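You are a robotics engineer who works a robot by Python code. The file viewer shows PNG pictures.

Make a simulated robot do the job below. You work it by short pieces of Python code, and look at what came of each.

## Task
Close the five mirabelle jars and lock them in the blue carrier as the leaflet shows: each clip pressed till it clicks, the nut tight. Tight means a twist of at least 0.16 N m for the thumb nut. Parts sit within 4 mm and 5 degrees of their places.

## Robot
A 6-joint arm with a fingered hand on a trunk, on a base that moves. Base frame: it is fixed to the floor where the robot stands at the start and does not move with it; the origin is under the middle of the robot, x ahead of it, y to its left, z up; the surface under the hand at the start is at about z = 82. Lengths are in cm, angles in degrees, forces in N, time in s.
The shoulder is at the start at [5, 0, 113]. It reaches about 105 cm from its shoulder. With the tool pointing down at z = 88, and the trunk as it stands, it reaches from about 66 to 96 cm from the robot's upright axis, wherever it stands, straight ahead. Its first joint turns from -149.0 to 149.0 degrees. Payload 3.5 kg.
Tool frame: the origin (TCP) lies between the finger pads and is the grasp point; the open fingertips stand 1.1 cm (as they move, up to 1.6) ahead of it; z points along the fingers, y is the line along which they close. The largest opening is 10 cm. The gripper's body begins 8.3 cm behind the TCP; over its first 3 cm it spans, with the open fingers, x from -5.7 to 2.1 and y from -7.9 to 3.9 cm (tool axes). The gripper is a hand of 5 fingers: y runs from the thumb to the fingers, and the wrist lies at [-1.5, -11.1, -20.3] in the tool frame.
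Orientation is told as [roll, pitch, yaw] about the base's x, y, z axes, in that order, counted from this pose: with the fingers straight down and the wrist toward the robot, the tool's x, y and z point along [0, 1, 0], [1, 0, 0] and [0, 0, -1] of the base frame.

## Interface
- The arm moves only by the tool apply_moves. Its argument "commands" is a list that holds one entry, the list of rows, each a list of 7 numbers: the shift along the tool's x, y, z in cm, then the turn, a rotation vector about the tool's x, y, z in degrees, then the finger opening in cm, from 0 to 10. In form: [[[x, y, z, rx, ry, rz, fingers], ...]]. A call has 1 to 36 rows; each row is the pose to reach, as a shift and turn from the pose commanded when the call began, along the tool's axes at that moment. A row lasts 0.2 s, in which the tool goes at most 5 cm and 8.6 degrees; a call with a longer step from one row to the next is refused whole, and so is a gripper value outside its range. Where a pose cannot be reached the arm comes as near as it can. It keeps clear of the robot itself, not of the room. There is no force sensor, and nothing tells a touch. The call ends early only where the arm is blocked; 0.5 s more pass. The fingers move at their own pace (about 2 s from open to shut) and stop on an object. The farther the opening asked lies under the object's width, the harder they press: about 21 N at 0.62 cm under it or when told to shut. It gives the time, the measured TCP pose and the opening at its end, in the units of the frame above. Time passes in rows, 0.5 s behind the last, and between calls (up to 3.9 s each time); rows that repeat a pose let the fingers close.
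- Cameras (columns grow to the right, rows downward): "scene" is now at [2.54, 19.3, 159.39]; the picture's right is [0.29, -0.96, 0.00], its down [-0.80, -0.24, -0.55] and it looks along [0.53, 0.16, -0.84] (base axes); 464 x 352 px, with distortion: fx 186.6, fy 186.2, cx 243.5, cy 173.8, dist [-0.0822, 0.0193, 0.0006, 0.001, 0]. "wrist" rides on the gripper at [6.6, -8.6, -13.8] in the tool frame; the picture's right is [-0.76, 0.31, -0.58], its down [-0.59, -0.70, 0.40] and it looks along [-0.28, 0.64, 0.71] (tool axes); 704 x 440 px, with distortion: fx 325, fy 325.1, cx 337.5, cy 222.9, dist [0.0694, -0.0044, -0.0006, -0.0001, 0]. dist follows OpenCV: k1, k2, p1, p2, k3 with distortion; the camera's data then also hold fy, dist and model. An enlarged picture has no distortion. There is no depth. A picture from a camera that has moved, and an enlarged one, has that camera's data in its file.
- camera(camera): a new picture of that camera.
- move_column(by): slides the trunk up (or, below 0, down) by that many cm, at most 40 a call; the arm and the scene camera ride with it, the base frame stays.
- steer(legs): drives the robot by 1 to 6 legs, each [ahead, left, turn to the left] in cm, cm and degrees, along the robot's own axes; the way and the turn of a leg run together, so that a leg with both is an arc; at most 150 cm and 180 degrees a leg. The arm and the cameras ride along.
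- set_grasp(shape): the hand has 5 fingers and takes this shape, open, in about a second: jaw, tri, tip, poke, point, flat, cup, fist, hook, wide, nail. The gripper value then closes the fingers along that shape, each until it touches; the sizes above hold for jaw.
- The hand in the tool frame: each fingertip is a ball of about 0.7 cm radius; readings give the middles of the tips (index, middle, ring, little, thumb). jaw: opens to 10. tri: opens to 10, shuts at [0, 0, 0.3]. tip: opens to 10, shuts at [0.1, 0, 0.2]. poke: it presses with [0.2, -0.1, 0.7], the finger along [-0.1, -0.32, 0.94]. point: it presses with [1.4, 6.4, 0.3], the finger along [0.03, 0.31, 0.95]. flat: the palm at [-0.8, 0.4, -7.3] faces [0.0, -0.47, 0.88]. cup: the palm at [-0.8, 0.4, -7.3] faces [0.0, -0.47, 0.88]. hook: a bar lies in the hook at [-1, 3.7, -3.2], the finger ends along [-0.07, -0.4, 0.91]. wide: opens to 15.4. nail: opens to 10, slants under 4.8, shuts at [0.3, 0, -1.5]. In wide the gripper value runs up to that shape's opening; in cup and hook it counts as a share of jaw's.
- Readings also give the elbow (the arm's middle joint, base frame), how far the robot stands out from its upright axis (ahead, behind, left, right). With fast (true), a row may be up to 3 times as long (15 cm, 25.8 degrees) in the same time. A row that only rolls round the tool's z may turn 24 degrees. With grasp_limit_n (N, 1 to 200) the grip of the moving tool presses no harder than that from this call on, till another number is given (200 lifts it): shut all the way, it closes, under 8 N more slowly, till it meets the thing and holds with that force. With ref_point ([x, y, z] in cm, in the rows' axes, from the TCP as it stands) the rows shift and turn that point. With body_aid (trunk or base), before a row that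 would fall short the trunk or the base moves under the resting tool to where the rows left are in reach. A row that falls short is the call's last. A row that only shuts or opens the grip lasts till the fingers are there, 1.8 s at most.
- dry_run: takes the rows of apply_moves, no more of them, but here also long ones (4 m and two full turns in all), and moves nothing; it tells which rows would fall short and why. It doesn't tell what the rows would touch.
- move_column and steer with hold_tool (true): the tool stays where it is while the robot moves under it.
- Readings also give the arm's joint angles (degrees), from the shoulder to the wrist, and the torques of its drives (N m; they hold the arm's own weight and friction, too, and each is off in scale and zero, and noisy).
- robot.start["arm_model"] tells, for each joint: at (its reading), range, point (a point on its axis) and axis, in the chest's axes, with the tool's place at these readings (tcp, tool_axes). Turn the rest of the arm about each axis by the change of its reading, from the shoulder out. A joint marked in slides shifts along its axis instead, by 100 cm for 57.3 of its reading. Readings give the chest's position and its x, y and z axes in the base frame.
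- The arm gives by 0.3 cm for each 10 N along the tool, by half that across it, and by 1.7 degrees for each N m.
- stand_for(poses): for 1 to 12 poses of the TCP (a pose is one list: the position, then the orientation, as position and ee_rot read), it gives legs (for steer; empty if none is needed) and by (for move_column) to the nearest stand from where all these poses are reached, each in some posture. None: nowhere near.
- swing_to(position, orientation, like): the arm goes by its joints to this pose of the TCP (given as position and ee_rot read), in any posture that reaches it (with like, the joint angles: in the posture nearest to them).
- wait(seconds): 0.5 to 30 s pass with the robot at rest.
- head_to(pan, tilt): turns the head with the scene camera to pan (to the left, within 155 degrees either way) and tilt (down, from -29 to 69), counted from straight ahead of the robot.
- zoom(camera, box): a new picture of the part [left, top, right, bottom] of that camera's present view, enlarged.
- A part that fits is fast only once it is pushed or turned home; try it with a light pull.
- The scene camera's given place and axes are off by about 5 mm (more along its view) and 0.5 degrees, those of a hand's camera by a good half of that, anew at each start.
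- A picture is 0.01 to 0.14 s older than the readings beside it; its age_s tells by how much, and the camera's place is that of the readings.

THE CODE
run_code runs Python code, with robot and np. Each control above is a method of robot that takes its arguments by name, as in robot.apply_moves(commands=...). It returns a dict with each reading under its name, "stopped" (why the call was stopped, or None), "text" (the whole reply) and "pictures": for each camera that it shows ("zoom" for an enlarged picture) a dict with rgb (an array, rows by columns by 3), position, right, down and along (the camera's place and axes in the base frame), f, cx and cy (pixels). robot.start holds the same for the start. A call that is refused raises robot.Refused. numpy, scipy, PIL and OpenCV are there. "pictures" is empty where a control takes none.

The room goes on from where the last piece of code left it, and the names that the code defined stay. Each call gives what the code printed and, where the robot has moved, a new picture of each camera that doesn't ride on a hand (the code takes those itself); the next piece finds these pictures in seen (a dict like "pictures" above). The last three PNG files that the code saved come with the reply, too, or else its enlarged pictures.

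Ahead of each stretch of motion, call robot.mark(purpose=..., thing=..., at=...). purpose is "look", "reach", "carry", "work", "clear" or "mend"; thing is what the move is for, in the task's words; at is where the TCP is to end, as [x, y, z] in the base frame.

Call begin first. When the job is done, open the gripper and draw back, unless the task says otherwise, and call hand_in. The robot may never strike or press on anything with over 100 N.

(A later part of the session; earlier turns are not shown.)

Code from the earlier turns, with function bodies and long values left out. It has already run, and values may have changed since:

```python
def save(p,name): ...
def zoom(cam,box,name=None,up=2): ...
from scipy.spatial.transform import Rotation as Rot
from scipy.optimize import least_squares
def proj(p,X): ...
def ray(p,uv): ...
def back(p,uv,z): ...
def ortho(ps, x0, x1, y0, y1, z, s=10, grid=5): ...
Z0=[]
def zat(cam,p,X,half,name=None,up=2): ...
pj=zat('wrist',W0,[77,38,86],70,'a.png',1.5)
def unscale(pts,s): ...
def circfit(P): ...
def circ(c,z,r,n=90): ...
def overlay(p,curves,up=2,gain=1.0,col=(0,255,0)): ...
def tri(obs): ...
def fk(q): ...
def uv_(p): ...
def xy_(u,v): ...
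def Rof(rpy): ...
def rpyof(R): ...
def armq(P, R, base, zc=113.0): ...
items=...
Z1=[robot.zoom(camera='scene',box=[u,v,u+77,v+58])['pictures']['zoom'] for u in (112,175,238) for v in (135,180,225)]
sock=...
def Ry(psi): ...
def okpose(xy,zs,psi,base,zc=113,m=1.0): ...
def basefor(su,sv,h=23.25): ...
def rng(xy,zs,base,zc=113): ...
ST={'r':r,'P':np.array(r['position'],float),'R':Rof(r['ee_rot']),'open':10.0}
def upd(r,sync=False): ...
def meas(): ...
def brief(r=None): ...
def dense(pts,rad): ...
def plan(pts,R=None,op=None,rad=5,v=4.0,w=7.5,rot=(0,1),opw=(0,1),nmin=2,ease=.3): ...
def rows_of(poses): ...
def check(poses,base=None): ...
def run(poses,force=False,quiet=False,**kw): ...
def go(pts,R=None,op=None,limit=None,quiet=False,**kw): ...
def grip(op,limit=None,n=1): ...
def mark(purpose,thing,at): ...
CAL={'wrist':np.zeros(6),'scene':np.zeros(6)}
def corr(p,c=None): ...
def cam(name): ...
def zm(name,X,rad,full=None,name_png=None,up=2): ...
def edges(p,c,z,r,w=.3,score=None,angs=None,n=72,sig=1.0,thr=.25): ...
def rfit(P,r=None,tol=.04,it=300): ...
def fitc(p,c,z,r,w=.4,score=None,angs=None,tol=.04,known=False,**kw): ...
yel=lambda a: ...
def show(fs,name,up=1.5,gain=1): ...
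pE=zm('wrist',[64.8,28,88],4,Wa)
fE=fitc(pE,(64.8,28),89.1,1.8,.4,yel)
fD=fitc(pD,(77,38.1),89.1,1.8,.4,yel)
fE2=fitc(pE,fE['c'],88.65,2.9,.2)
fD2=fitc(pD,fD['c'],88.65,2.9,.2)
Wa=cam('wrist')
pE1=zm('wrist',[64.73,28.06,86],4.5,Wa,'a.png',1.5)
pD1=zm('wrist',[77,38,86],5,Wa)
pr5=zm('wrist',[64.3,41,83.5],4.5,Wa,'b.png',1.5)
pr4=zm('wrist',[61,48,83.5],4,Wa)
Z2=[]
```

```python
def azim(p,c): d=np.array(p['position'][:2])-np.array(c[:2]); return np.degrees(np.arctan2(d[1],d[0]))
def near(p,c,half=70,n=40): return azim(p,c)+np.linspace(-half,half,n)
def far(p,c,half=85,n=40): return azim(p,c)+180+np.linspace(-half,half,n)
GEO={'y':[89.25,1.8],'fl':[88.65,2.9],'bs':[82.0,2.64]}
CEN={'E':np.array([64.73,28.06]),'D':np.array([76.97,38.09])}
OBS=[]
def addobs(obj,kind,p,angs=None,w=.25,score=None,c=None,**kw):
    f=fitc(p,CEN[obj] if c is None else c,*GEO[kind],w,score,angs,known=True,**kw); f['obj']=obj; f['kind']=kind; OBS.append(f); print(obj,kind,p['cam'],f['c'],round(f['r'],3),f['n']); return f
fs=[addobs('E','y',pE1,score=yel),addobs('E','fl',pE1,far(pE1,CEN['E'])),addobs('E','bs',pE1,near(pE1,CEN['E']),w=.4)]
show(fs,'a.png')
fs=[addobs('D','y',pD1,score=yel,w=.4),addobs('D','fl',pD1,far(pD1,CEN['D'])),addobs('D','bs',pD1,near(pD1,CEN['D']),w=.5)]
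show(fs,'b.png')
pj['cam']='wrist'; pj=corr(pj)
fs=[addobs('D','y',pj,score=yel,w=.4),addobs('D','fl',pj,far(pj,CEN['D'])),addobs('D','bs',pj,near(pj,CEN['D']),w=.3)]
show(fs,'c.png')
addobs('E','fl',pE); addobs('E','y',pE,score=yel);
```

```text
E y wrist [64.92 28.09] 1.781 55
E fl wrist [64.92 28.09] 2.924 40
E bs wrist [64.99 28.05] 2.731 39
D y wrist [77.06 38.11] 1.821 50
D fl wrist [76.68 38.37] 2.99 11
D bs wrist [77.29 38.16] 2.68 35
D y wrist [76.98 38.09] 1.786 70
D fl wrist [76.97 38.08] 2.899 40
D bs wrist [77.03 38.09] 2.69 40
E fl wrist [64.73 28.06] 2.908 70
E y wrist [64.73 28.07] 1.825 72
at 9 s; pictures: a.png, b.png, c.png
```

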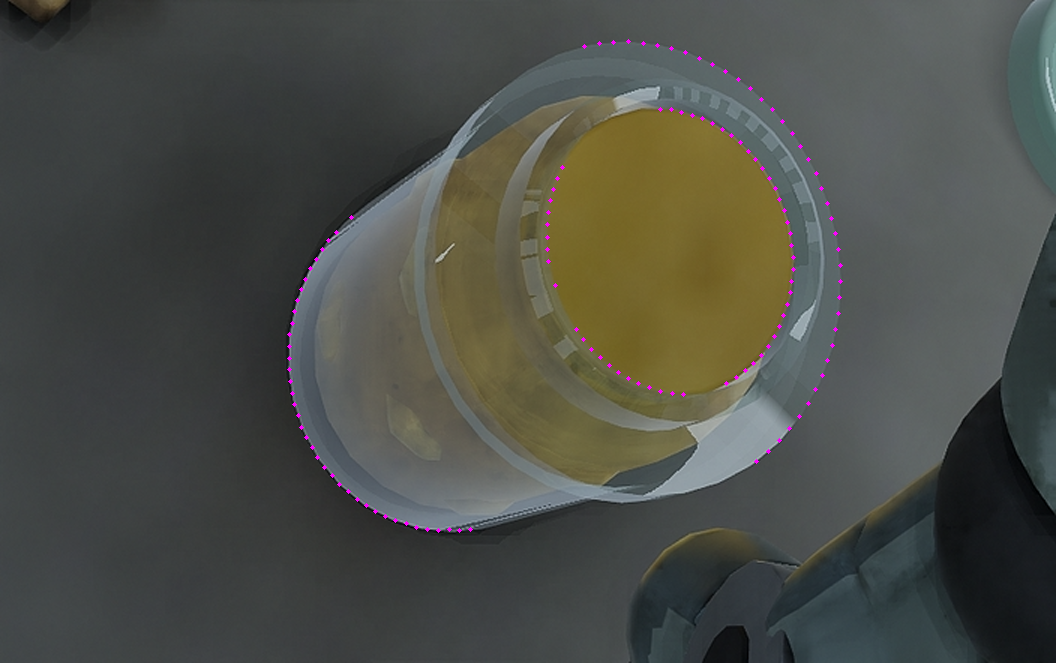

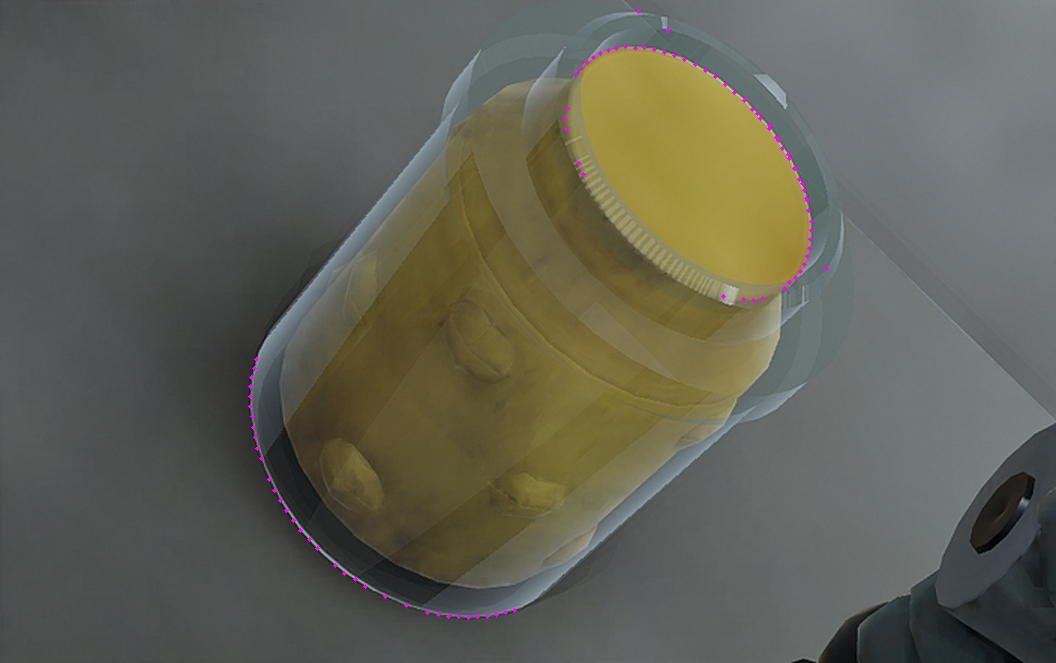

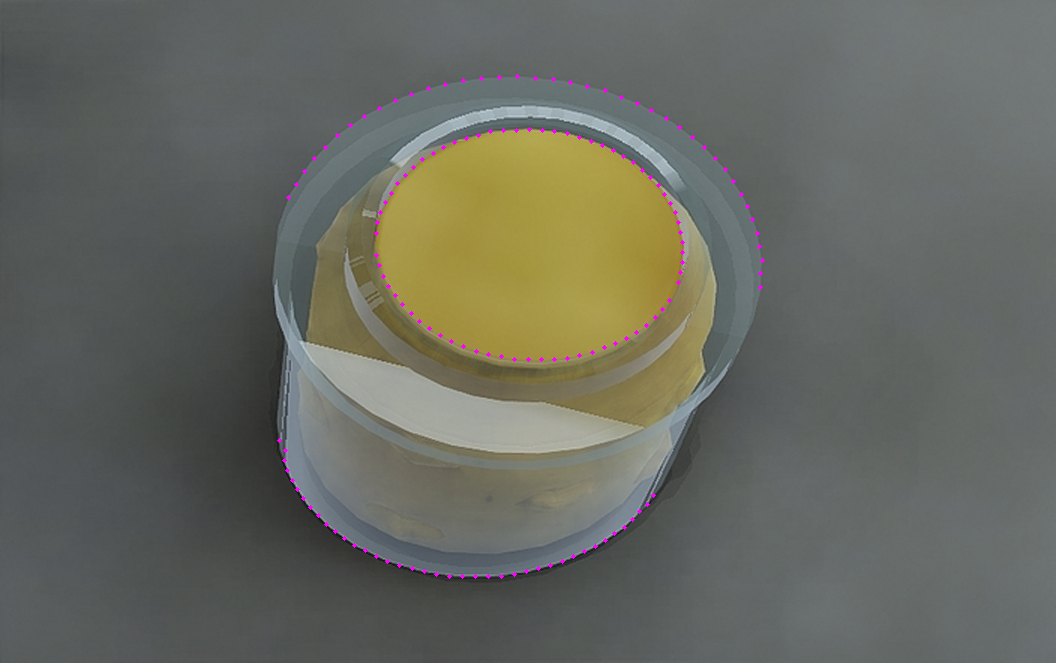

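```python
OBS=[o for o in OBS if o['n']>20 and not(o['p'] is pD1 and o['kind']=='y')]
addobs('D','y',pD1,far(pD1,CEN['D'],100),score=yel,w=.3)
PTS=[]   # (name, picture, uv)
def viewkey(p): return (p['cam'],)+tuple(np.round(p['raw']['position'],1))
def BA(cams=('wrist',),fixr={},verbose=True,vs=(.03,.05)):
    obs=[o for o in OBS if o['p']['cam'] in cams]
    kinds=sorted({o['kind'] for o in obs}); objs=sorted({o['obj'] for o in obs}); views=sorted({viewkey(o['p']) for o in obs})
    x0=np.r_[np.concatenate([CAL[c] for c in cams]),np.concatenate([GEO[k] for k in kinds]),np.concatenate([CEN[o] for o in objs]),np.zeros(6*len(views))]
    n1=6*len(cams); n2=n1+2*len(kinds); n3=n2+2*len(objs)
    for o in obs:
        if 'nrm' not in o:
            p=o['p']; uv=o['uv'][np.linspace(0,len(o['uv'])-1,min(len(o['uv']),24)).astype(int)]
            o['nrm']=np.c_[(uv[:,0]-p['cx'])/p['f'],(uv[:,1]-p['cy'])/p['f'],np.ones(len(uv))]
            o['Rc']=Rot.from_matrix(np.c_[p['raw']['right'],p['raw']['down'],p['raw']['along']]).as_matrix()
        o['ix']=(cams.index(o['p']['cam']),kinds.index(o['kind']),objs.index(o['obj']),views.index(viewkey(o['p'])))
    def res(x):
        out=[]; V=x[n3:].reshape(-1,6); C=x[:n1].reshape(-1,6); RM={}
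        for o in obs:
            ic,ik,io,iv=o['ix']; c=C[ic]+V[iv]
            if iv not in RM: RM[iv]=Rot.from_rotvec(np.radians(c[3:])).as_matrix()
            pos=o['p']['raw']['position']+o['Rc']@c[:3]; d=o['nrm']@(o['Rc']@RM[iv]).T
            z,r=x[n1+2*ik:n1+2*ik+2]; X=pos[:2]+d[:,:2]*((z-pos[2])/d[:,2])[:,None]
            out.append((np.linalg.norm(X-x[n2+2*io:n2+2*io+2],axis=1)-r)/(.03 if o['p']['cam']=='wrist' else .06))
        for i,c in enumerate(cams): out.append(C[i]/(np.array([.2,.2,.3,.25,.25,.25]) if c=='wrist' else np.array([.4,.4,.7,.4,.4,.4])))
        out.append((V/np.repeat(vs,3)).ravel())
        for k,rr in fixr.items(): out.append([(x[n1+2*kinds.index(k)+1]-rr)/.003])
        return np.concatenate(out)
    s=least_squares(res,x0,loss='soft_l1'); x=s.x; sd=np.sqrt(np.diag(np.linalg.pinv(s.jac.T@s.jac)))
    for i,c in enumerate(cams): CAL[c]=x[6*i:6*i+6].copy()
    for i,k in enumerate(kinds): GEO[k]=list(x[n1+2*i:n1+2*i+2])
    for i,o in enumerate(objs): CEN[o]=x[n2+2*i:n2+2*i+2].copy()
    if verbose:
        print('rms',np.sqrt(np.mean(s.fun**2)))
        for i,c in enumerate(cams): print(c,CAL[c],'sd',sd[6*i:6*i+6])
        print({k:(round(float(GEO[k][0]),2),round(float(GEO[k][1]),3),round(float(sd[n1+2*i]),2)) for i,k in enumerate(kinds)})
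        print({o:CEN[o].round(2).tolist() for o in objs})
        print('view offsets max',abs(x[n3:].reshape(-1,6)).max(0))
BA()
print(ST['r']['fingertips'])
r=robot.wait(seconds=0.5) if False else None
pt=zm('wrist',meas()[0]+meas()[1]@np.array([0,4.6,0.2]),2,Wa,'a.png',1.5)
```

```text
D y wrist [77.06 38.11] 1.821 40
rms 0.5625380872053237
wrist [0.06 0.08 0.01 0.39 0.05 0.19] sd [0.17 0.16 0.22 0.22 0.16 0.25]
{'bs': (82.44, 2.672, 0.27), 'fl': (88.86, 2.891, 0.27), 'y': (89.42, 1.796, 0.27)}
{'D': [77.17, 38.15], 'E': [64.94, 28.14]}
view offsets max [0.   0.   0.   0.01 0.02 0.02]
[[0.95, 4.56, 0.18], [-0.87, 4.66, 0.41], [-2.38, -1.53, -4.11], [-3.46, -1.59, -4.8], [0.0, -4.82, 0.3]]
at 9 s; pictures: a.png
```

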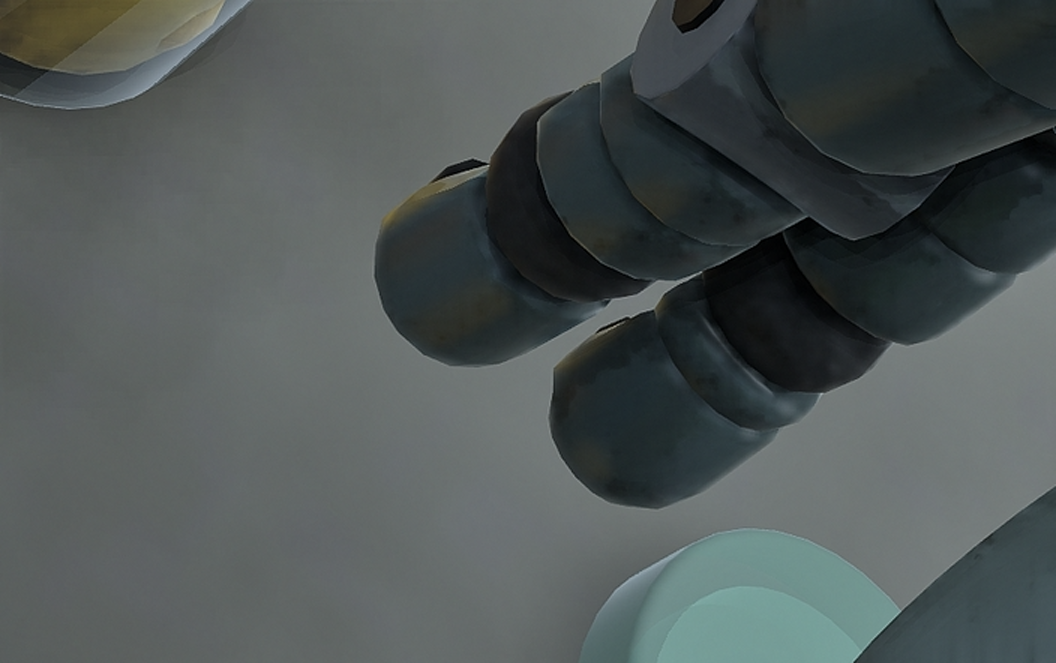

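```python
mark('reach','mirabelle jar',[64.94,28.12,87.7])
ps=plan([[64.94,28.12,87.7]],op=7.4,v=2.5)
ps+=[(ps[-1][0],ps[-1][1],0.0)]
r=run(ps,grasp_limit_n=14); print(r['fingertips'])
Wb=cam('wrist'); pE2=zm('wrist',[64.94,28.14,86.5],5,Wb,'a.png',1.8)
Sb=cam('scene'); zm('scene',[64.94,28.14,88],6,Sb,'b.png',2);
```

```text
t 11.7 pos [64.85, 28.02, 87.88] rot [-0.1, 0.0, 28.2] open 4.82 | cmd [64.94 28.12 87.7 ] [ 0.    0.   28.25] | stop None q [-22.9, 85.1, 0.0, 4.1, 4.2, -48.2, -7.0] tq [-0.16, 16.69, 0.03, -3.38, 0.18, 1.03, -0.14] zc 113.01
[[0.84, 3.15, 0.36], [-0.9, 2.9, 0.3], [-2.29, -1.82, -4.72], [-3.21, -1.71, -5.53], [0.03, -3.22, 0.39]]
at 12 s; pictures: scene, a.png, b.png
```

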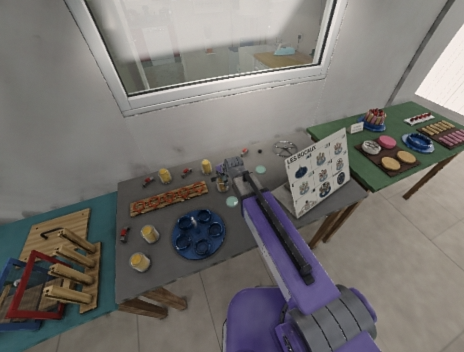

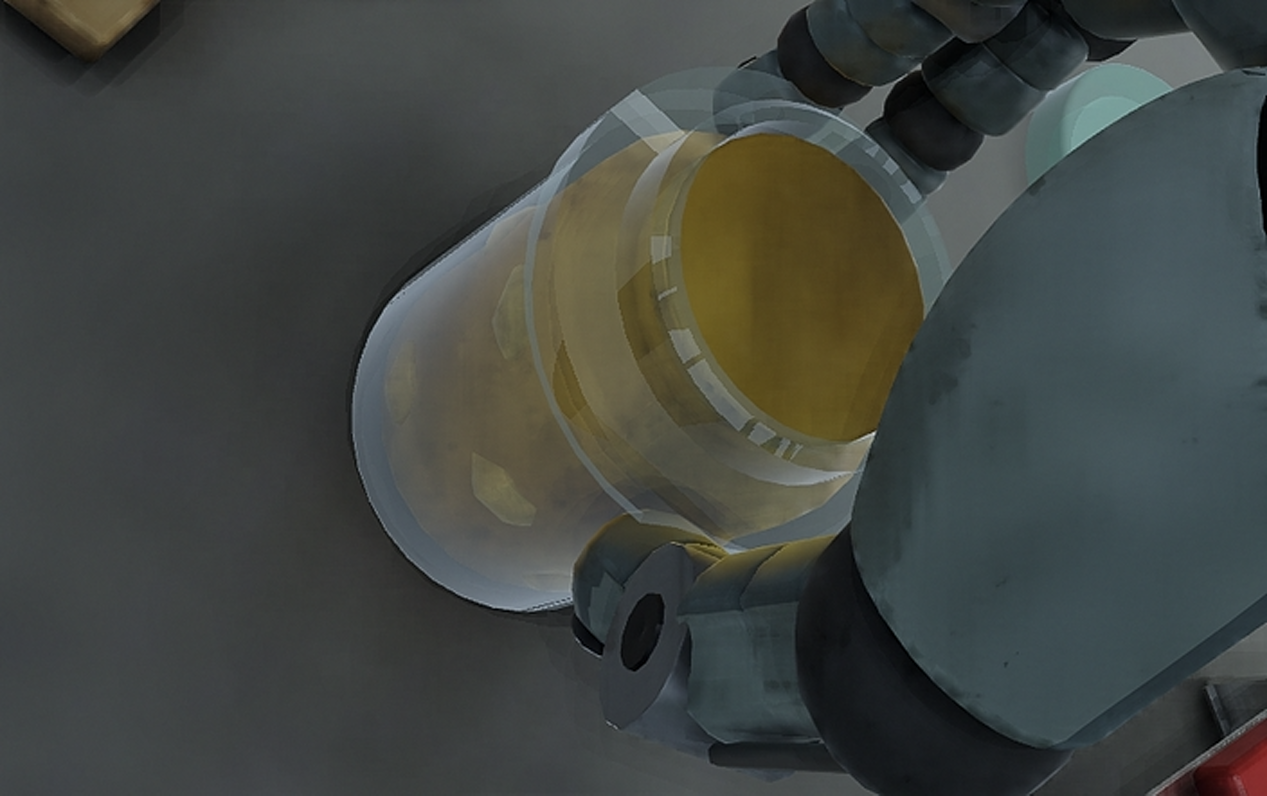

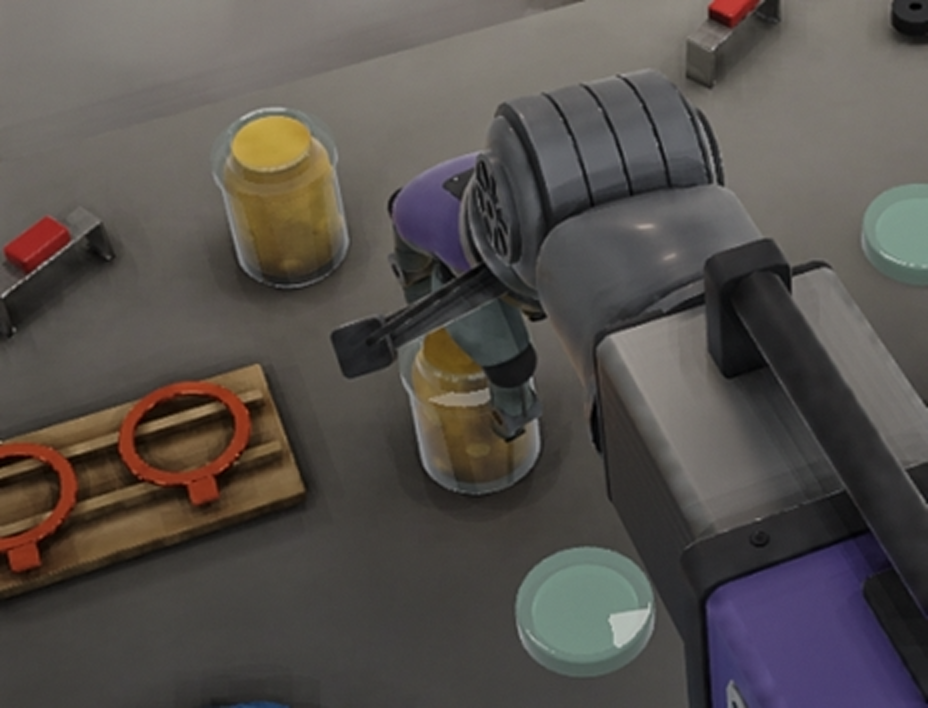

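```python
def inframe(p,O,R):
    return dict(p,position=R.T@(p['position']-O),right=R.T@p['right'],down=R.T@p['down'],along=R.T@p['along'])
def rigid(p,O,R,specs,fixz=False,prior=(.3,2.),iters=(.35,.15),tol=.04):
    # specs: (height,radius,score,angle function). Returns pose of a round part, and the edge points
    O=np.array(O,float); O0=O.copy(); R00=R.copy()
    for w in iters:
        q=inframe(p,O,R); data=[]
        for h,rr,sc,af in specs:
            uv=edges(q,(0,0),h,rr,w,sc,af(q) if af else None)
            if len(uv)>5: c,r2,m=rfit(back(q,uv,h),rr,tol); data.append((h,rr,uv[m]))
        def res(x):
            Rn=R@Rot.from_rotvec(np.radians([x[3],x[4],0])).as_matrix(); On=O+R@x[:3]; q=inframe(p,On,Rn)
            out=[(np.linalg.norm(back(q,uv,h)[:,:2],axis=1)-rr)/.03 for h,rr,uv in data]
            out.append([(R00.T@(On-O0))[2]/(.003 if fixz else prior[0])]); out.append((R00.T@Rn[:,2])[:2]/np.radians(prior[1]))
            return np.concatenate(out)
        s=least_squares(res,np.zeros(5),loss='soft_l1'); x=s.x
        O=O+R@x[:3]; R=R@Rot.from_rotvec(np.radians([x[3],x[4],0])).as_matrix()
    return O,R,[dict(p=p,uv=d[2]) for d in data],float(np.sqrt(np.mean(s.fun**2)))
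def jarspecs():
    z0=GEO['bs'][0]
    return [(0,GEO['bs'][1],None,lambda q:near(q,(0,0),70)),(GEO['fl'][0]-z0,GEO['fl'][1],None,lambda q:azim(q,(0,0))+np.linspace(-150,20,50)),(GEO['y'][0]-z0,GEO['y'][1],yel,None)]
def tilt(R): return np.degrees(R[:2,2])
def totool(O,R): P,Rt=meas(); return Rt.T@(O-P),Rt.T@R
def fromtool(h): P,Rt=meas(); return P+Rt@h[0],Rt@h[1]
O,R,fs,e=rigid(pE2,[*CEN['E'],GEO['bs'][0]],np.eye(3),jarspecs()); print(O,tilt(R),e,[len(f['uv']) for f in fs]); show(fs,'a.png')
HELD=totool(O,R); print(HELD[0])
T=sock['BR']; print(T,rng(T,[88,92],ST['r']['robot x, y, heading']))
```

```text
[65.   28.22 82.21] [0.97 0.56] 1.4457458152387932 [40, 31, 52]
[0.12 0.23 5.67]
[46.51 35.32] [(-100, -50), (65, 135)]
at 12 s; pictures: a.png
```

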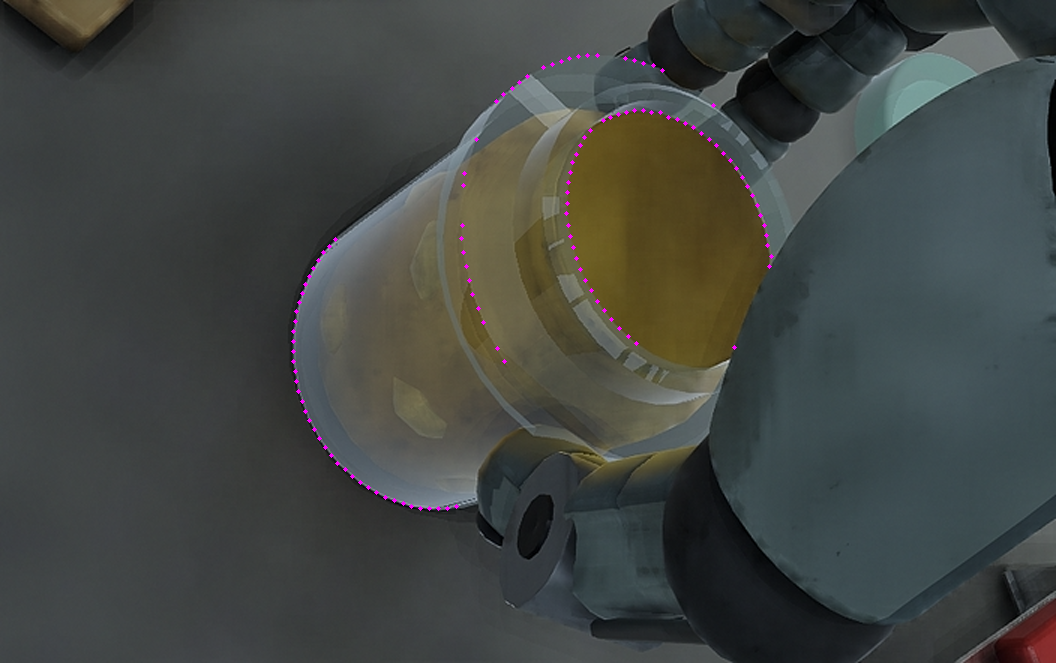

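```python
def jarspecs():
    z0=GEO['bs'][0]
    return [(0,GEO['bs'][1],None,lambda q:near(q,(0,0),70)),(GEO['fl'][0]-z0,GEO['fl'][1],None,lambda q:azim(q,(0,0))+np.linspace(-135,-85,16)),(GEO['y'][0]-z0,GEO['y'][1],yel,None)]
O,R,fs,e=rigid(pE2,[*CEN['E'],GEO['bs'][0]],np.eye(3),jarspecs()); print(O,tilt(R),e,[len(f['uv']) for f in fs])
HELD=totool(O,R); print(HELD[0])
T=sock['BR']+np.array([.15,.05])
mark('carry','mirabelle jar',[*T,88.2])
P0=ST['P'].copy()
r=go([P0+[0,0,6],[*T,94],[*T,92.5]],Ry(78),rad=4,rot=(.12,.95),v=3.5); print(r['fingertips'])
Wc=cam('wrist'); save(overlay(Wc,[circ(s,84.7,3.18) for s in sock.values()],2),'a.png')
pH=zm('wrist',[*T,87.5],6,Wc,'b.png',1.8)
```

```text
[65.02 28.22 82.13] [1.7  0.34] 0.7045492411736795 [40, 11, 53]
[0.11 0.24 5.75]
t 15.2 pos [46.71, 35.43, 92.72] rot [-0.2, 0.2, 101.2] open 4.75 | cmd [46.66 35.37 92.5 ] [  0.     0.   101.25] | stop None q [-28.6, 90.2, 0.0, 2.0, 35.6, -79.7, -76.0] tq [-0.04, 15.19, -0.19, -0.95, 1.12, 0.24, -0.07] zc 113.02
[[0.84, 3.15, 0.36], [-0.91, 2.81, 0.28], [-2.28, -1.88, -5.37], [-3.23, -1.71, -6.26], [0.03, -3.22, 0.39]]
at 15 s; pictures: scene, a.png, b.png
```

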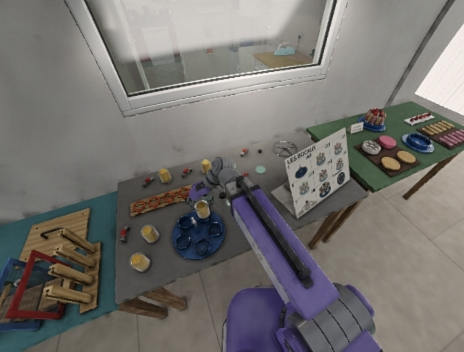

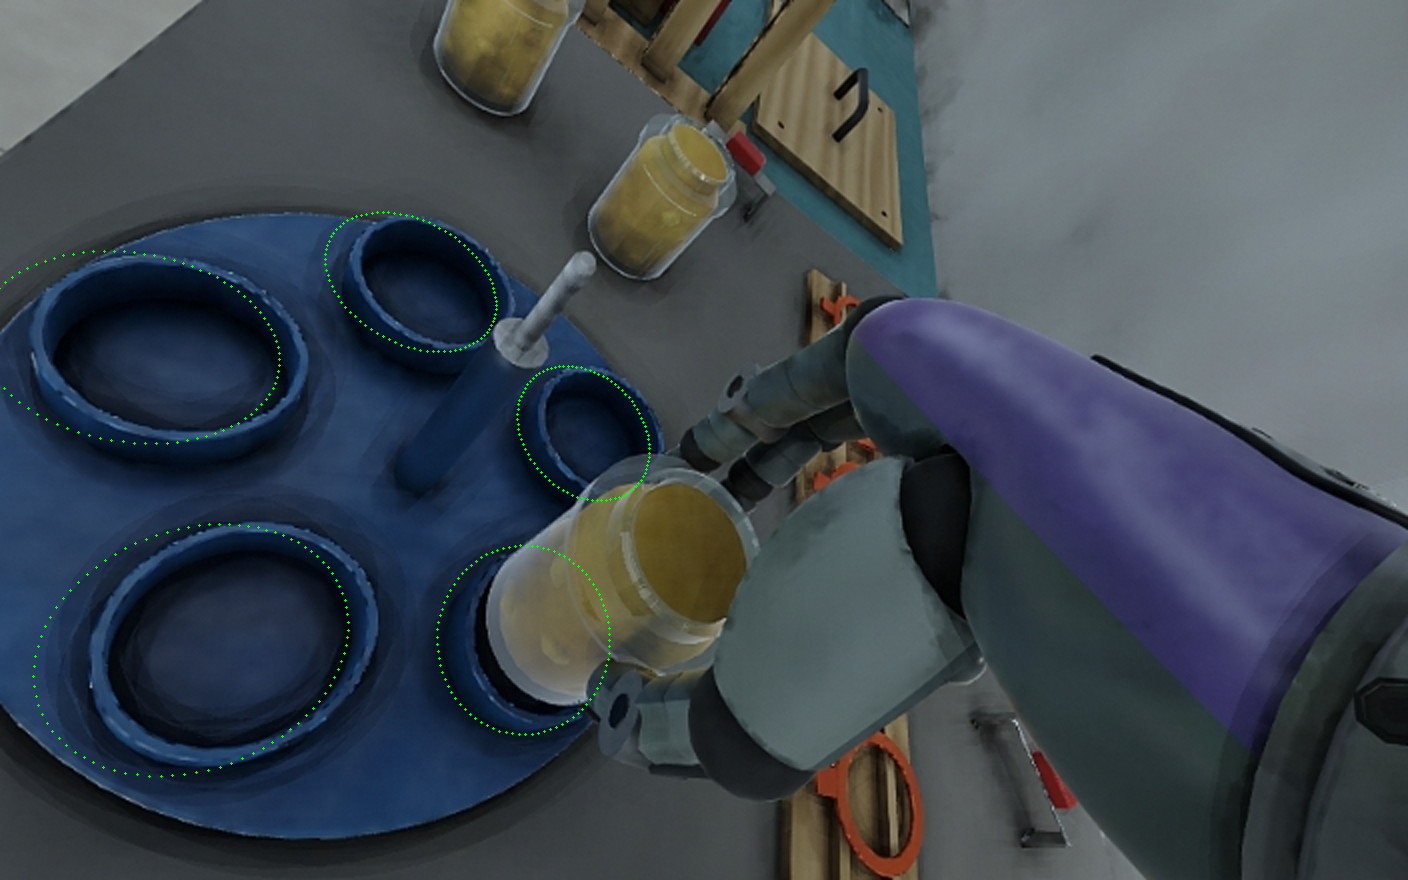

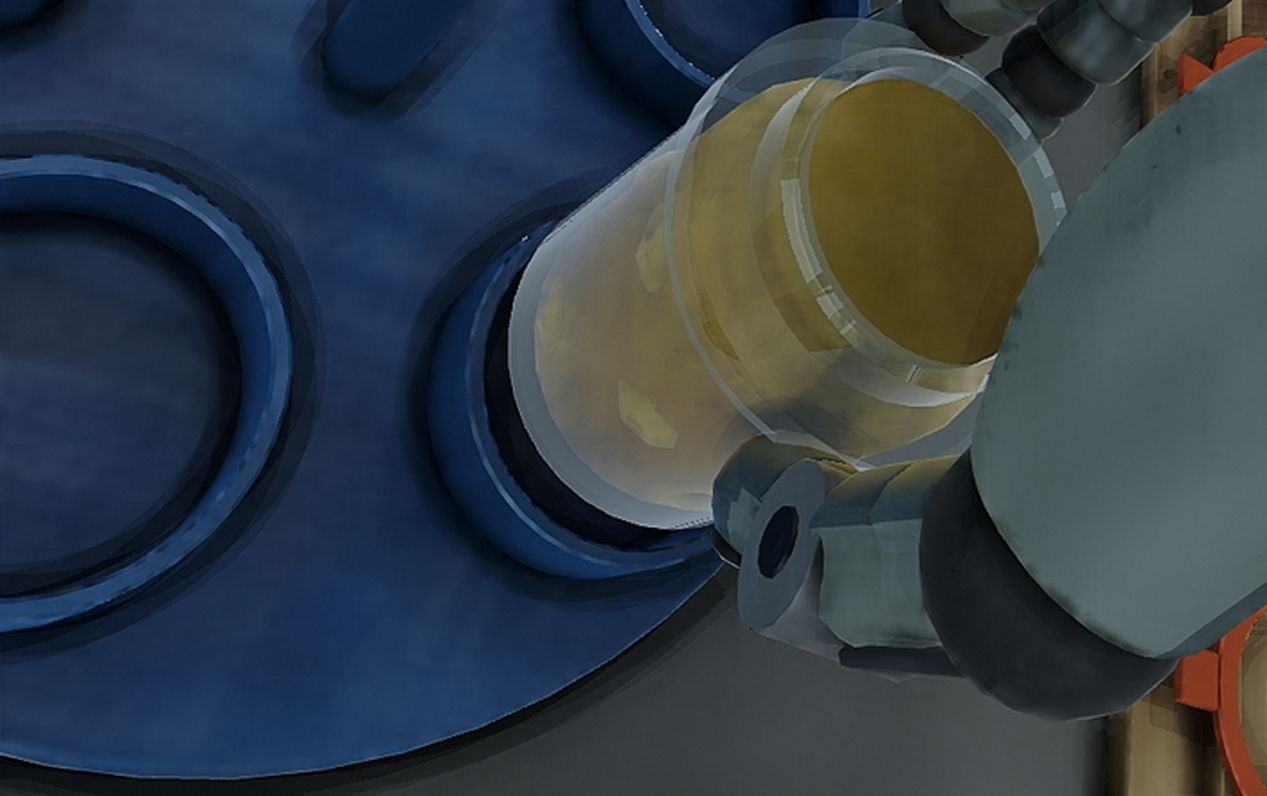

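```python
ZS={k:zm('wrist',[*(s+[.8,0]),84.5],4.3,Wc) for k,s in sock.items()}
save(np.clip(ortho([Wc]+list(ZS.values()),26,54,23,51,84.7,s=40,grid=2)*1.6,0,255).astype(np.uint8),'a.png')
save(overlay(ZS['R'],[],2,1.6),'b.png')
ps_=zm('wrist',[39.9,37,94.3],2.5,Wc,'c.png',1.5)
```

```text
at 15 s; pictures: a.png, b.png, c.png
```

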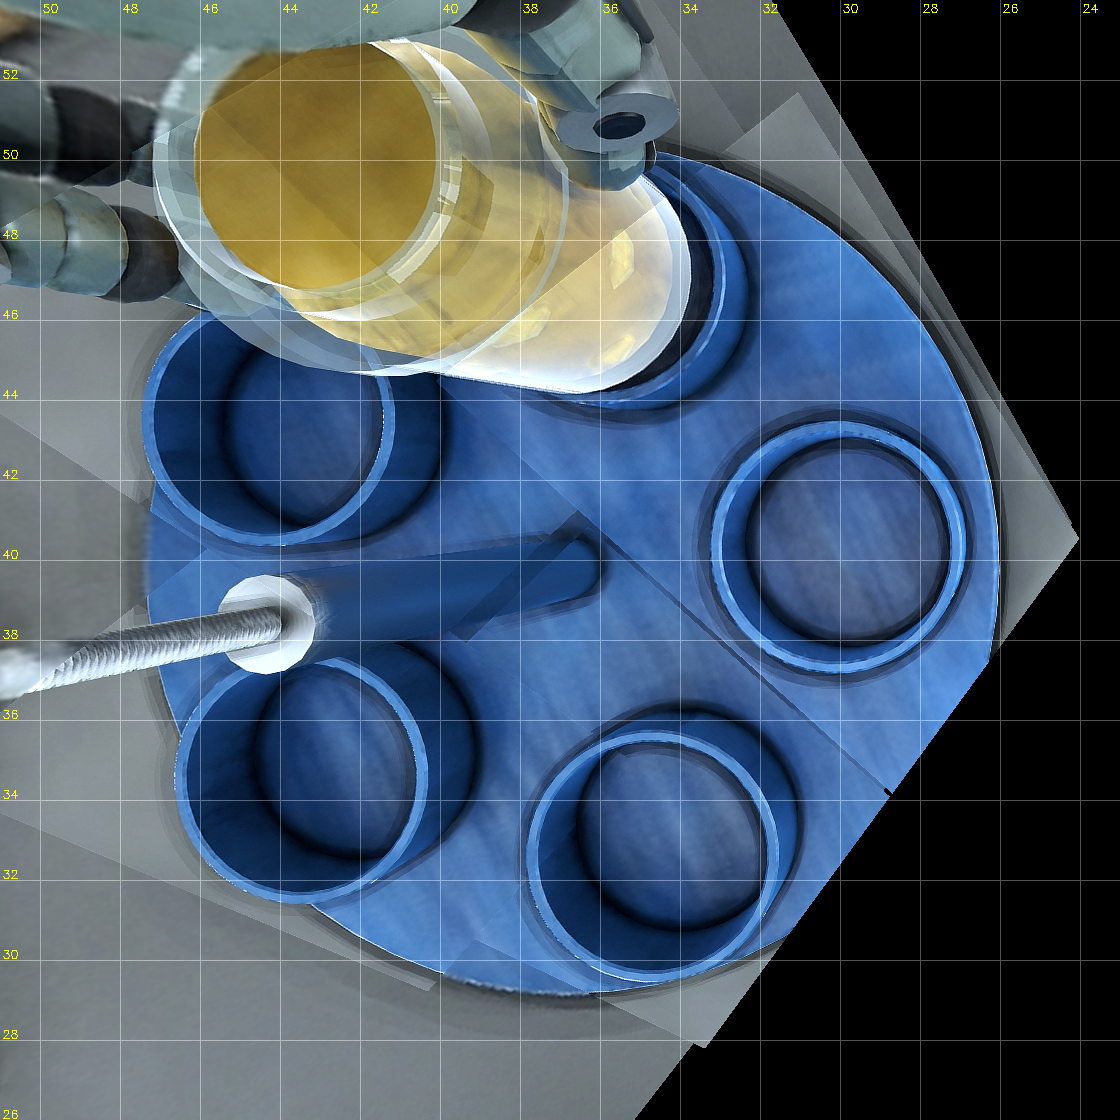

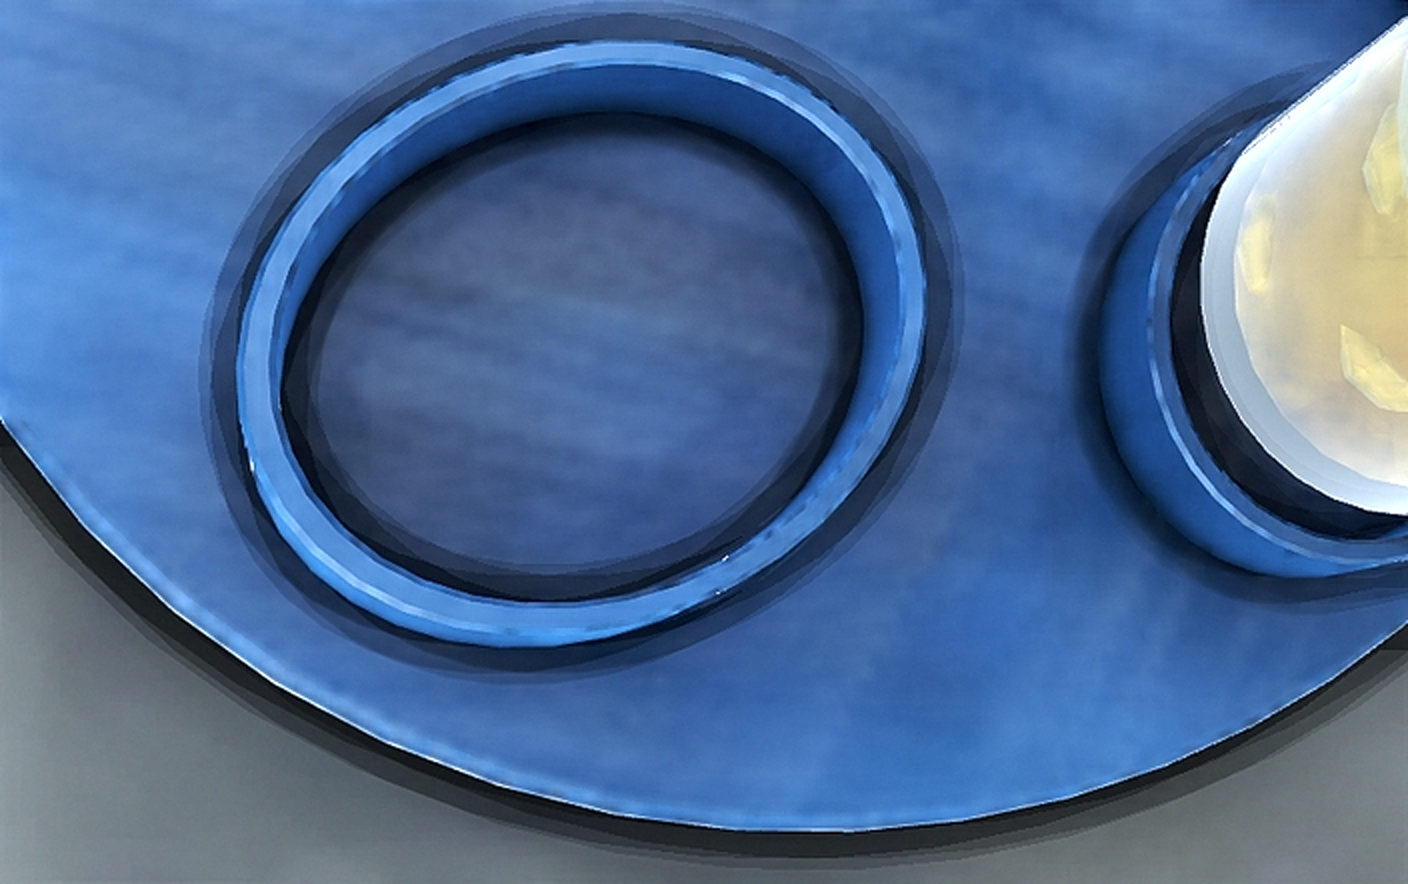

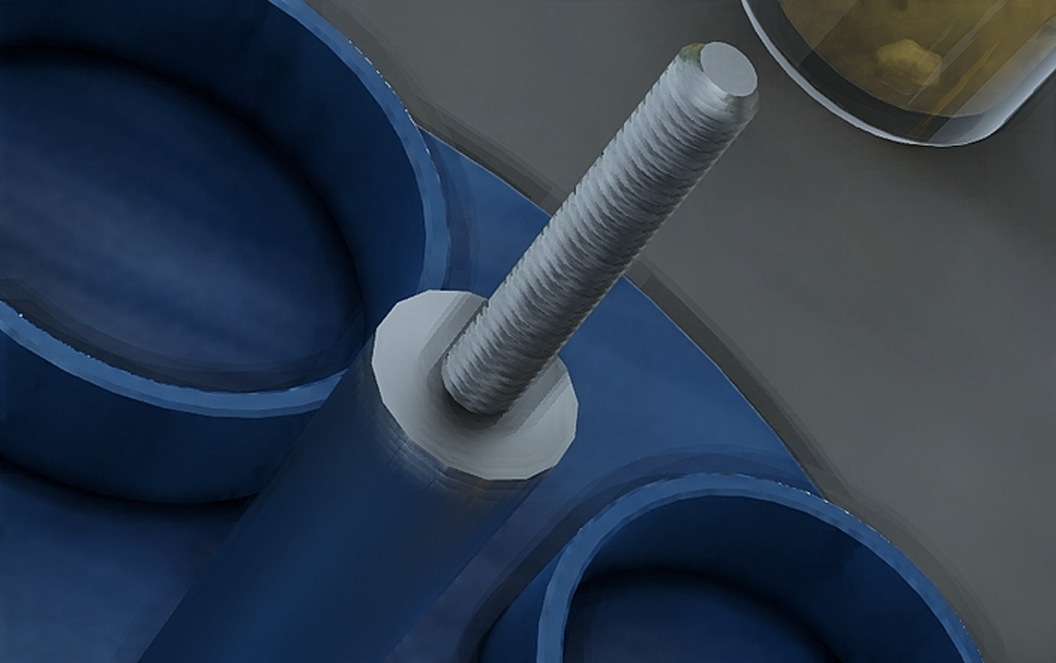

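```python
for lst in (Z0,Z1):
    for i,q in enumerate(lst): q['cam']='scene'; lst[i]=corr(q)
def best(lst,X):
    d=[]
    for q in lst:
        uv=proj(corr(q),X); h,w=q['rgb'].shape[:2]; d.append(min(uv[0],w-uv[0],uv[1],h-uv[1]))
    return corr(lst[int(np.argmax(d))])
blue=lambda a:a[...,2]
nblue=lambda a:-a[...,2]
red=lambda a:a[...,0]-1.3*a[...,1]
GEO['si']=[84.8,2.85]
init={'R':(40.3,30.0),'F':(32.6,34.7),'L':(34.5,43.45),'BL':(43.45,44.25),'BR':(47.1,36.0)}
ims=[]
for k in sock:
    CEN['s'+k]=np.array(init[k])
    an=None if k!='BR' else np.linspace(195,320,30)
    f=addobs('s'+k,'si',ZS[k],an,w=.2,score=nblue,tol=.03); ims.append(show(f,None,.8,1.5))
save(np.vstack([np.hstack(ims[:2]),np.hstack(ims[2:4]),np.hstack([ims[4],ims[4]*0])]),'a.png')
ims=[]
for lst in (Z0,Z1):
    for k in sock:
        q=best(lst,[*sock[k],84.7]); f=addobs('s'+k,'si',q,None,w=.3,score=nblue,c=sock[k],tol=.05,sig=.7); ims.append(show(f,None,1,1.5))
save(np.vstack([np.hstack(ims[:3]),np.hstack(ims[3:6]),np.hstack(ims[6:9])]),'b.png')
```

```text
sF si wrist [32.65 34.64] 2.851 59
sL si wrist [34.6  43.38] 2.855 61
sBL si wrist [43.5 44.2] 2.852 56
sBR si wrist [47.07 36.  ] 2.893 25
sR si wrist [40.32 30.08] 2.84 45
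sF si scene [32.02 34.02] 2.847 68
sL si scene [34.   42.73] 2.84 65
sBL si scene [42.91 43.53] 2.842 62
sBR si scene [46.41 35.32] 2.836 62
sR si scene [39.71 29.42] 2.854 57
sF si scene [31.92 34.11] 2.84 66
sL si scene [33.89 42.81] 2.84 69
sBL si scene [42.8  43.62] 2.833 62
sBR si scene [46.31 35.43] 2.843 61
sR si scene [39.59 29.55] 2.835 61
at 15 s; pictures: a.png, b.png
```

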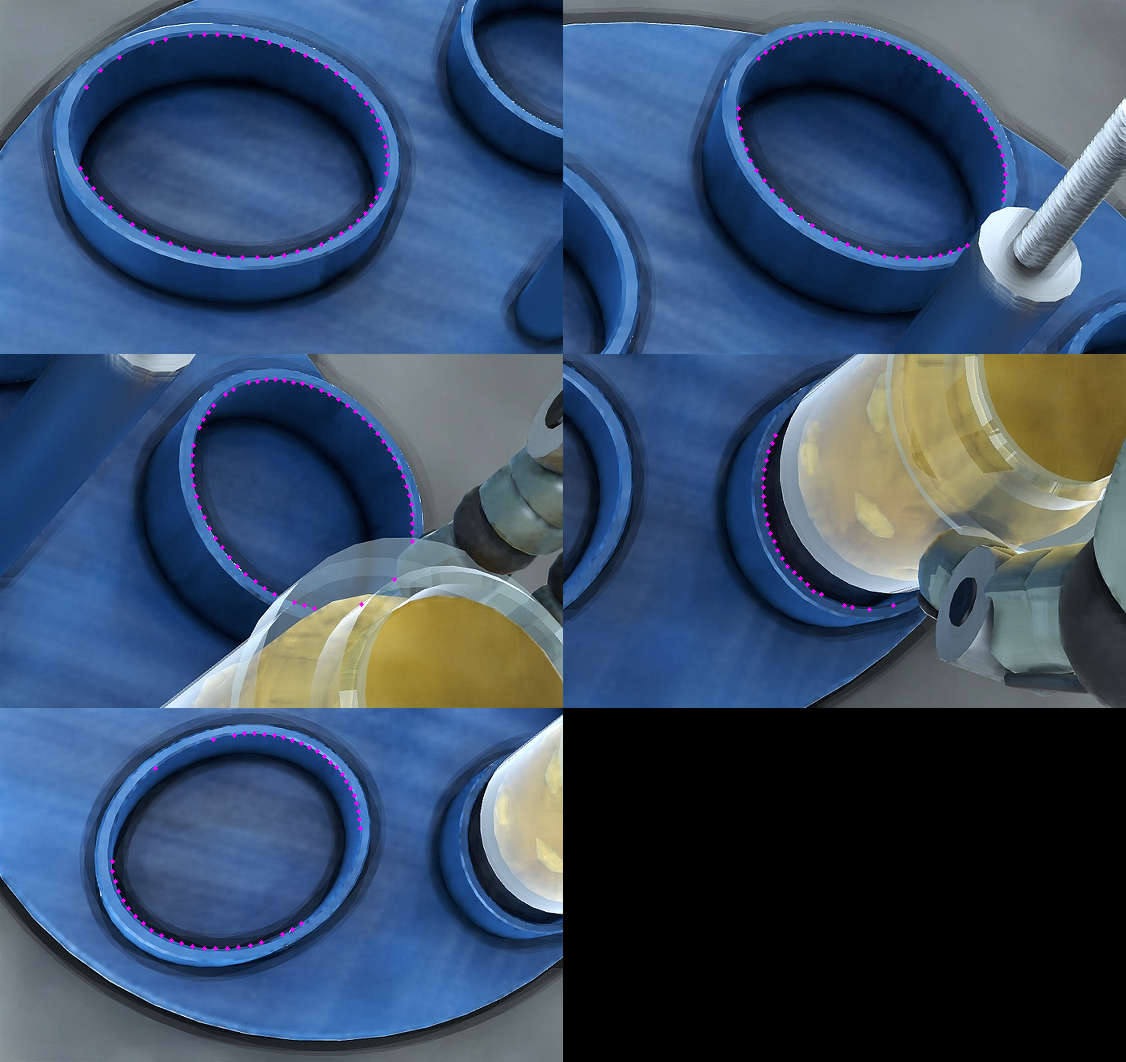

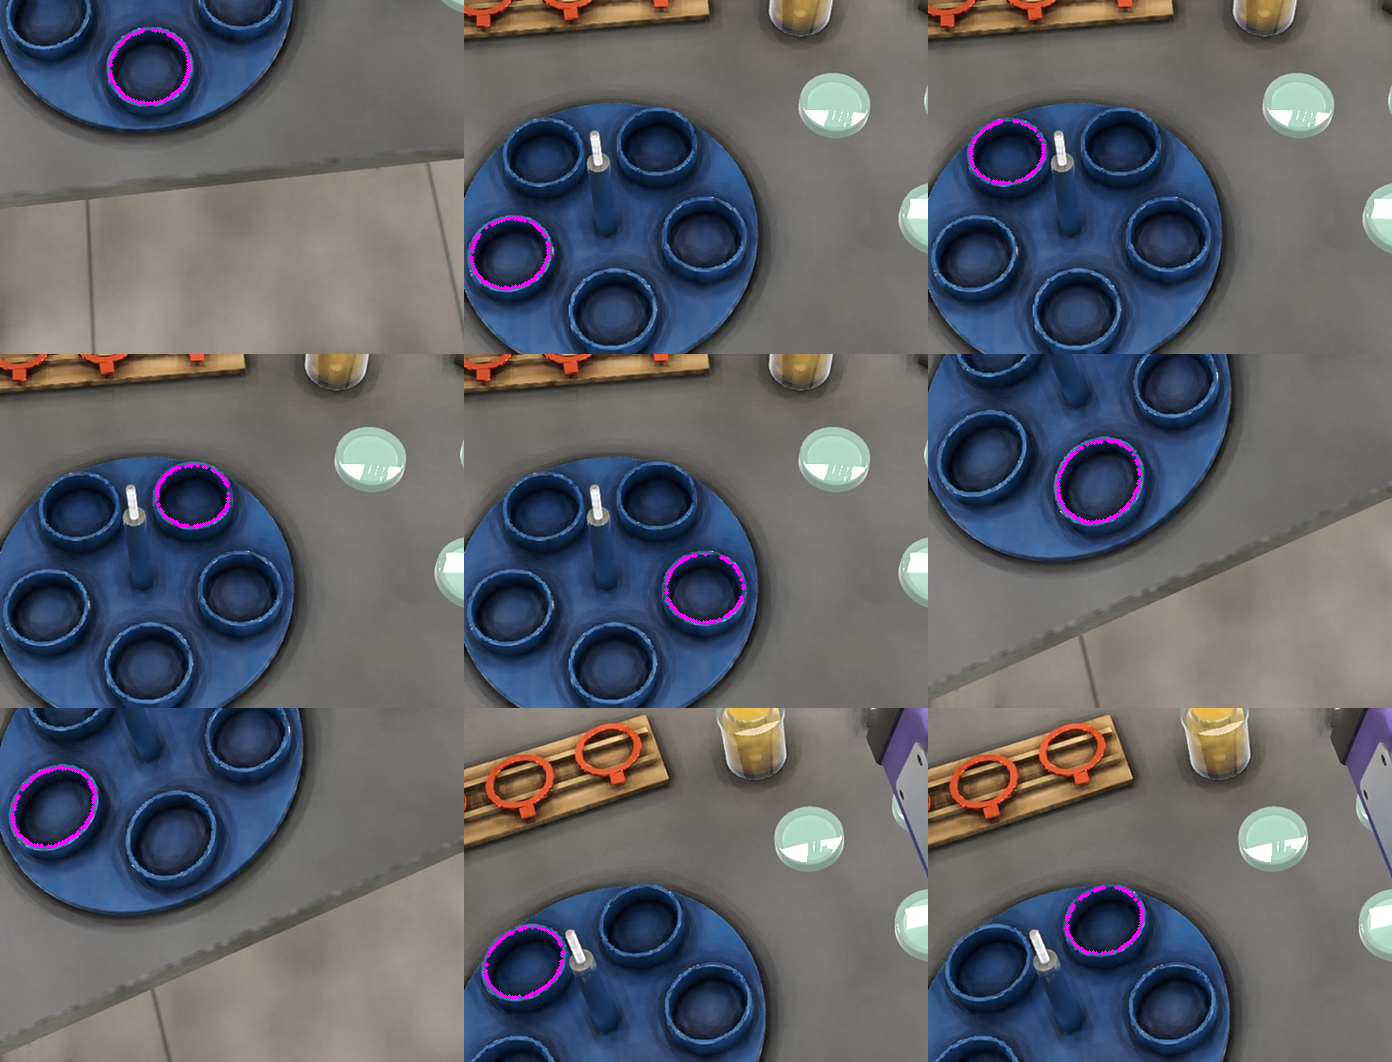

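```python
def sheet(ims,name,nc=3):
    h=max(i.shape[0] for i in ims); w=max(i.shape[1] for i in ims)
    ims=[np.pad(i,((0,h-i.shape[0]),(0,w-i.shape[1]),(0,0))) for i in ims]
    while len(ims)%nc: ims.append(ims[0]*0)
    save(np.vstack([np.hstack(ims[i:i+nc]) for i in range(0,len(ims),nc)]),name)
ims=[]
sc0={'A':(25.0,57.7),'B':(36.6,57.5),'C':(70.1,60.1),'D':(76.7,38),'E':(64.5,27.9)}
for k,c in sc0.items():
    if k not in CEN: CEN[k]=np.array(c)+[.5,.6]
    for lst in (Z0,Z1):
        q=best(lst,[*c,86]); f0=fitc(q,c,*GEO['y'],.9,yel,far(q,c,110),known=True,sig=.7)
        f1=addobs(k,'y',q,far(q,c,110),w=.2,score=yel,c=f0['c'],tol=.05,sig=.7)
        f2=addobs(k,'bs',q,near(q,c,70),w=.35,c=f1['c'],tol=.05,sig=.7)
        if lst is Z1: ims.append(show([f1,f2],None,1,1.2))
for k in 'AB':
    q=zm('wrist',[*CEN[k],86],5,Wc); f0=fitc(q,CEN[k],*GEO['y'],.8,yel,far(q,CEN[k],100),known=True)
    fs=[addobs(k,'bs',q,near(q,CEN[k],70),w=.5)]
    if k=='B': fs.append(addobs(k,'y',q,far(q,CEN[k],100),w=.25,score=yel,c=f0['c']))
    ims.append(show(fs,None,.66,1.2))
sheet(ims,'a.png')
GEO['ro']=[83.6,2.9]; ims=[]
for k in ('r1','r2','r3','r4','r5'):
    c=np.array(items[k]); CEN[k]=c+[.4,.5]
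    for lst in (Z0,Z1):
        q=best(lst,[*c,83.5]); f0=fitc(q,c,*GEO['ro'],.7,red,None,known=True,sig=.7)
        f=addobs(k,'ro',q,far(q,c,100),w=.2,score=red,c=f0['c'],tol=.05,sig=.7)
    CEN[k]=f['c']+[.6,.5]
for k,q in (('r5',pr5),('r4',pr4),('r5',zm('wrist',[*CEN['r5'],83.5],4,Wc))):
    q=corr(q); f0=fitc(q,CEN[k],*GEO['ro'],.7,red,None,known=True)
    ims.append(show(addobs(k,'ro',q,far(q,CEN[k],100),w=.2,score=red,c=f0['c']),None,.66))
sheet(ims,'b.png')
```

```text
A y scene [24.72 57.45] 1.779 38
A bs scene [24.71 57.44] 2.674 31
A y scene [24.61 57.5 ] 1.78 37
A bs scene [24.63 57.49] 2.672 38
B y scene [36.4  57.07] 1.784 35
B bs scene [36.42 57.07] 2.663 39
B y scene [36.3  57.12] 1.782 34
B bs scene [36.31 57.11] 2.663 37
C y scene [69.69 59.88] 1.783 32
C bs scene [69.57 59.8 ] 2.594 33
C y scene [69.54 59.88] 1.762 33
C bs scene [69.81 60.01] 2.818 25
D y scene [76.42 37.97] 1.784 35
D bs scene [76.24 37.94] 2.572 32
D y scene [76.22 37.99] 1.787 36
D bs scene [76.17 37.98] 2.618 25
E y scene [64.25 28.  ] 1.778 38
E bs scene [64.24 27.99] 2.659 34
E y scene [64.07 28.01] 1.779 33
E bs scene [64.07 28.02] 2.669 36
A bs wrist [25.55 57.66] 2.419 38
B bs wrist [37.04 57.65] 2.603 20
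B y wrist [37.1  57.58] 1.806 37
r1 ro scene [51.78 68.82] 2.895 32
r1 ro scene [51.6  68.79] 2.893 32
r2 ro scene [54.66 61.86] 2.929 31
r2 ro scene [54.52 61.87] 2.911 35
r3 ro scene [57.62 54.95] 2.923 30
r3 ro scene [57.4  54.96] 2.932 29
r4 ro scene [60.54 48.02] 2.892 36
r4 ro scene [60.33 48.08] 2.908 36
r5 ro scene [64.07 40.98] 2.908 31
r5 ro scene [63.88 41.03] 2.902 34
r5 ro wrist [64.67 41.22] 2.92 40
r4 ro wrist [61.14 48.31] 2.917 33
r5 ro wrist [64.63 41.7 ] 2.904 35
at 15 s; pictures: a.png, b.png
```

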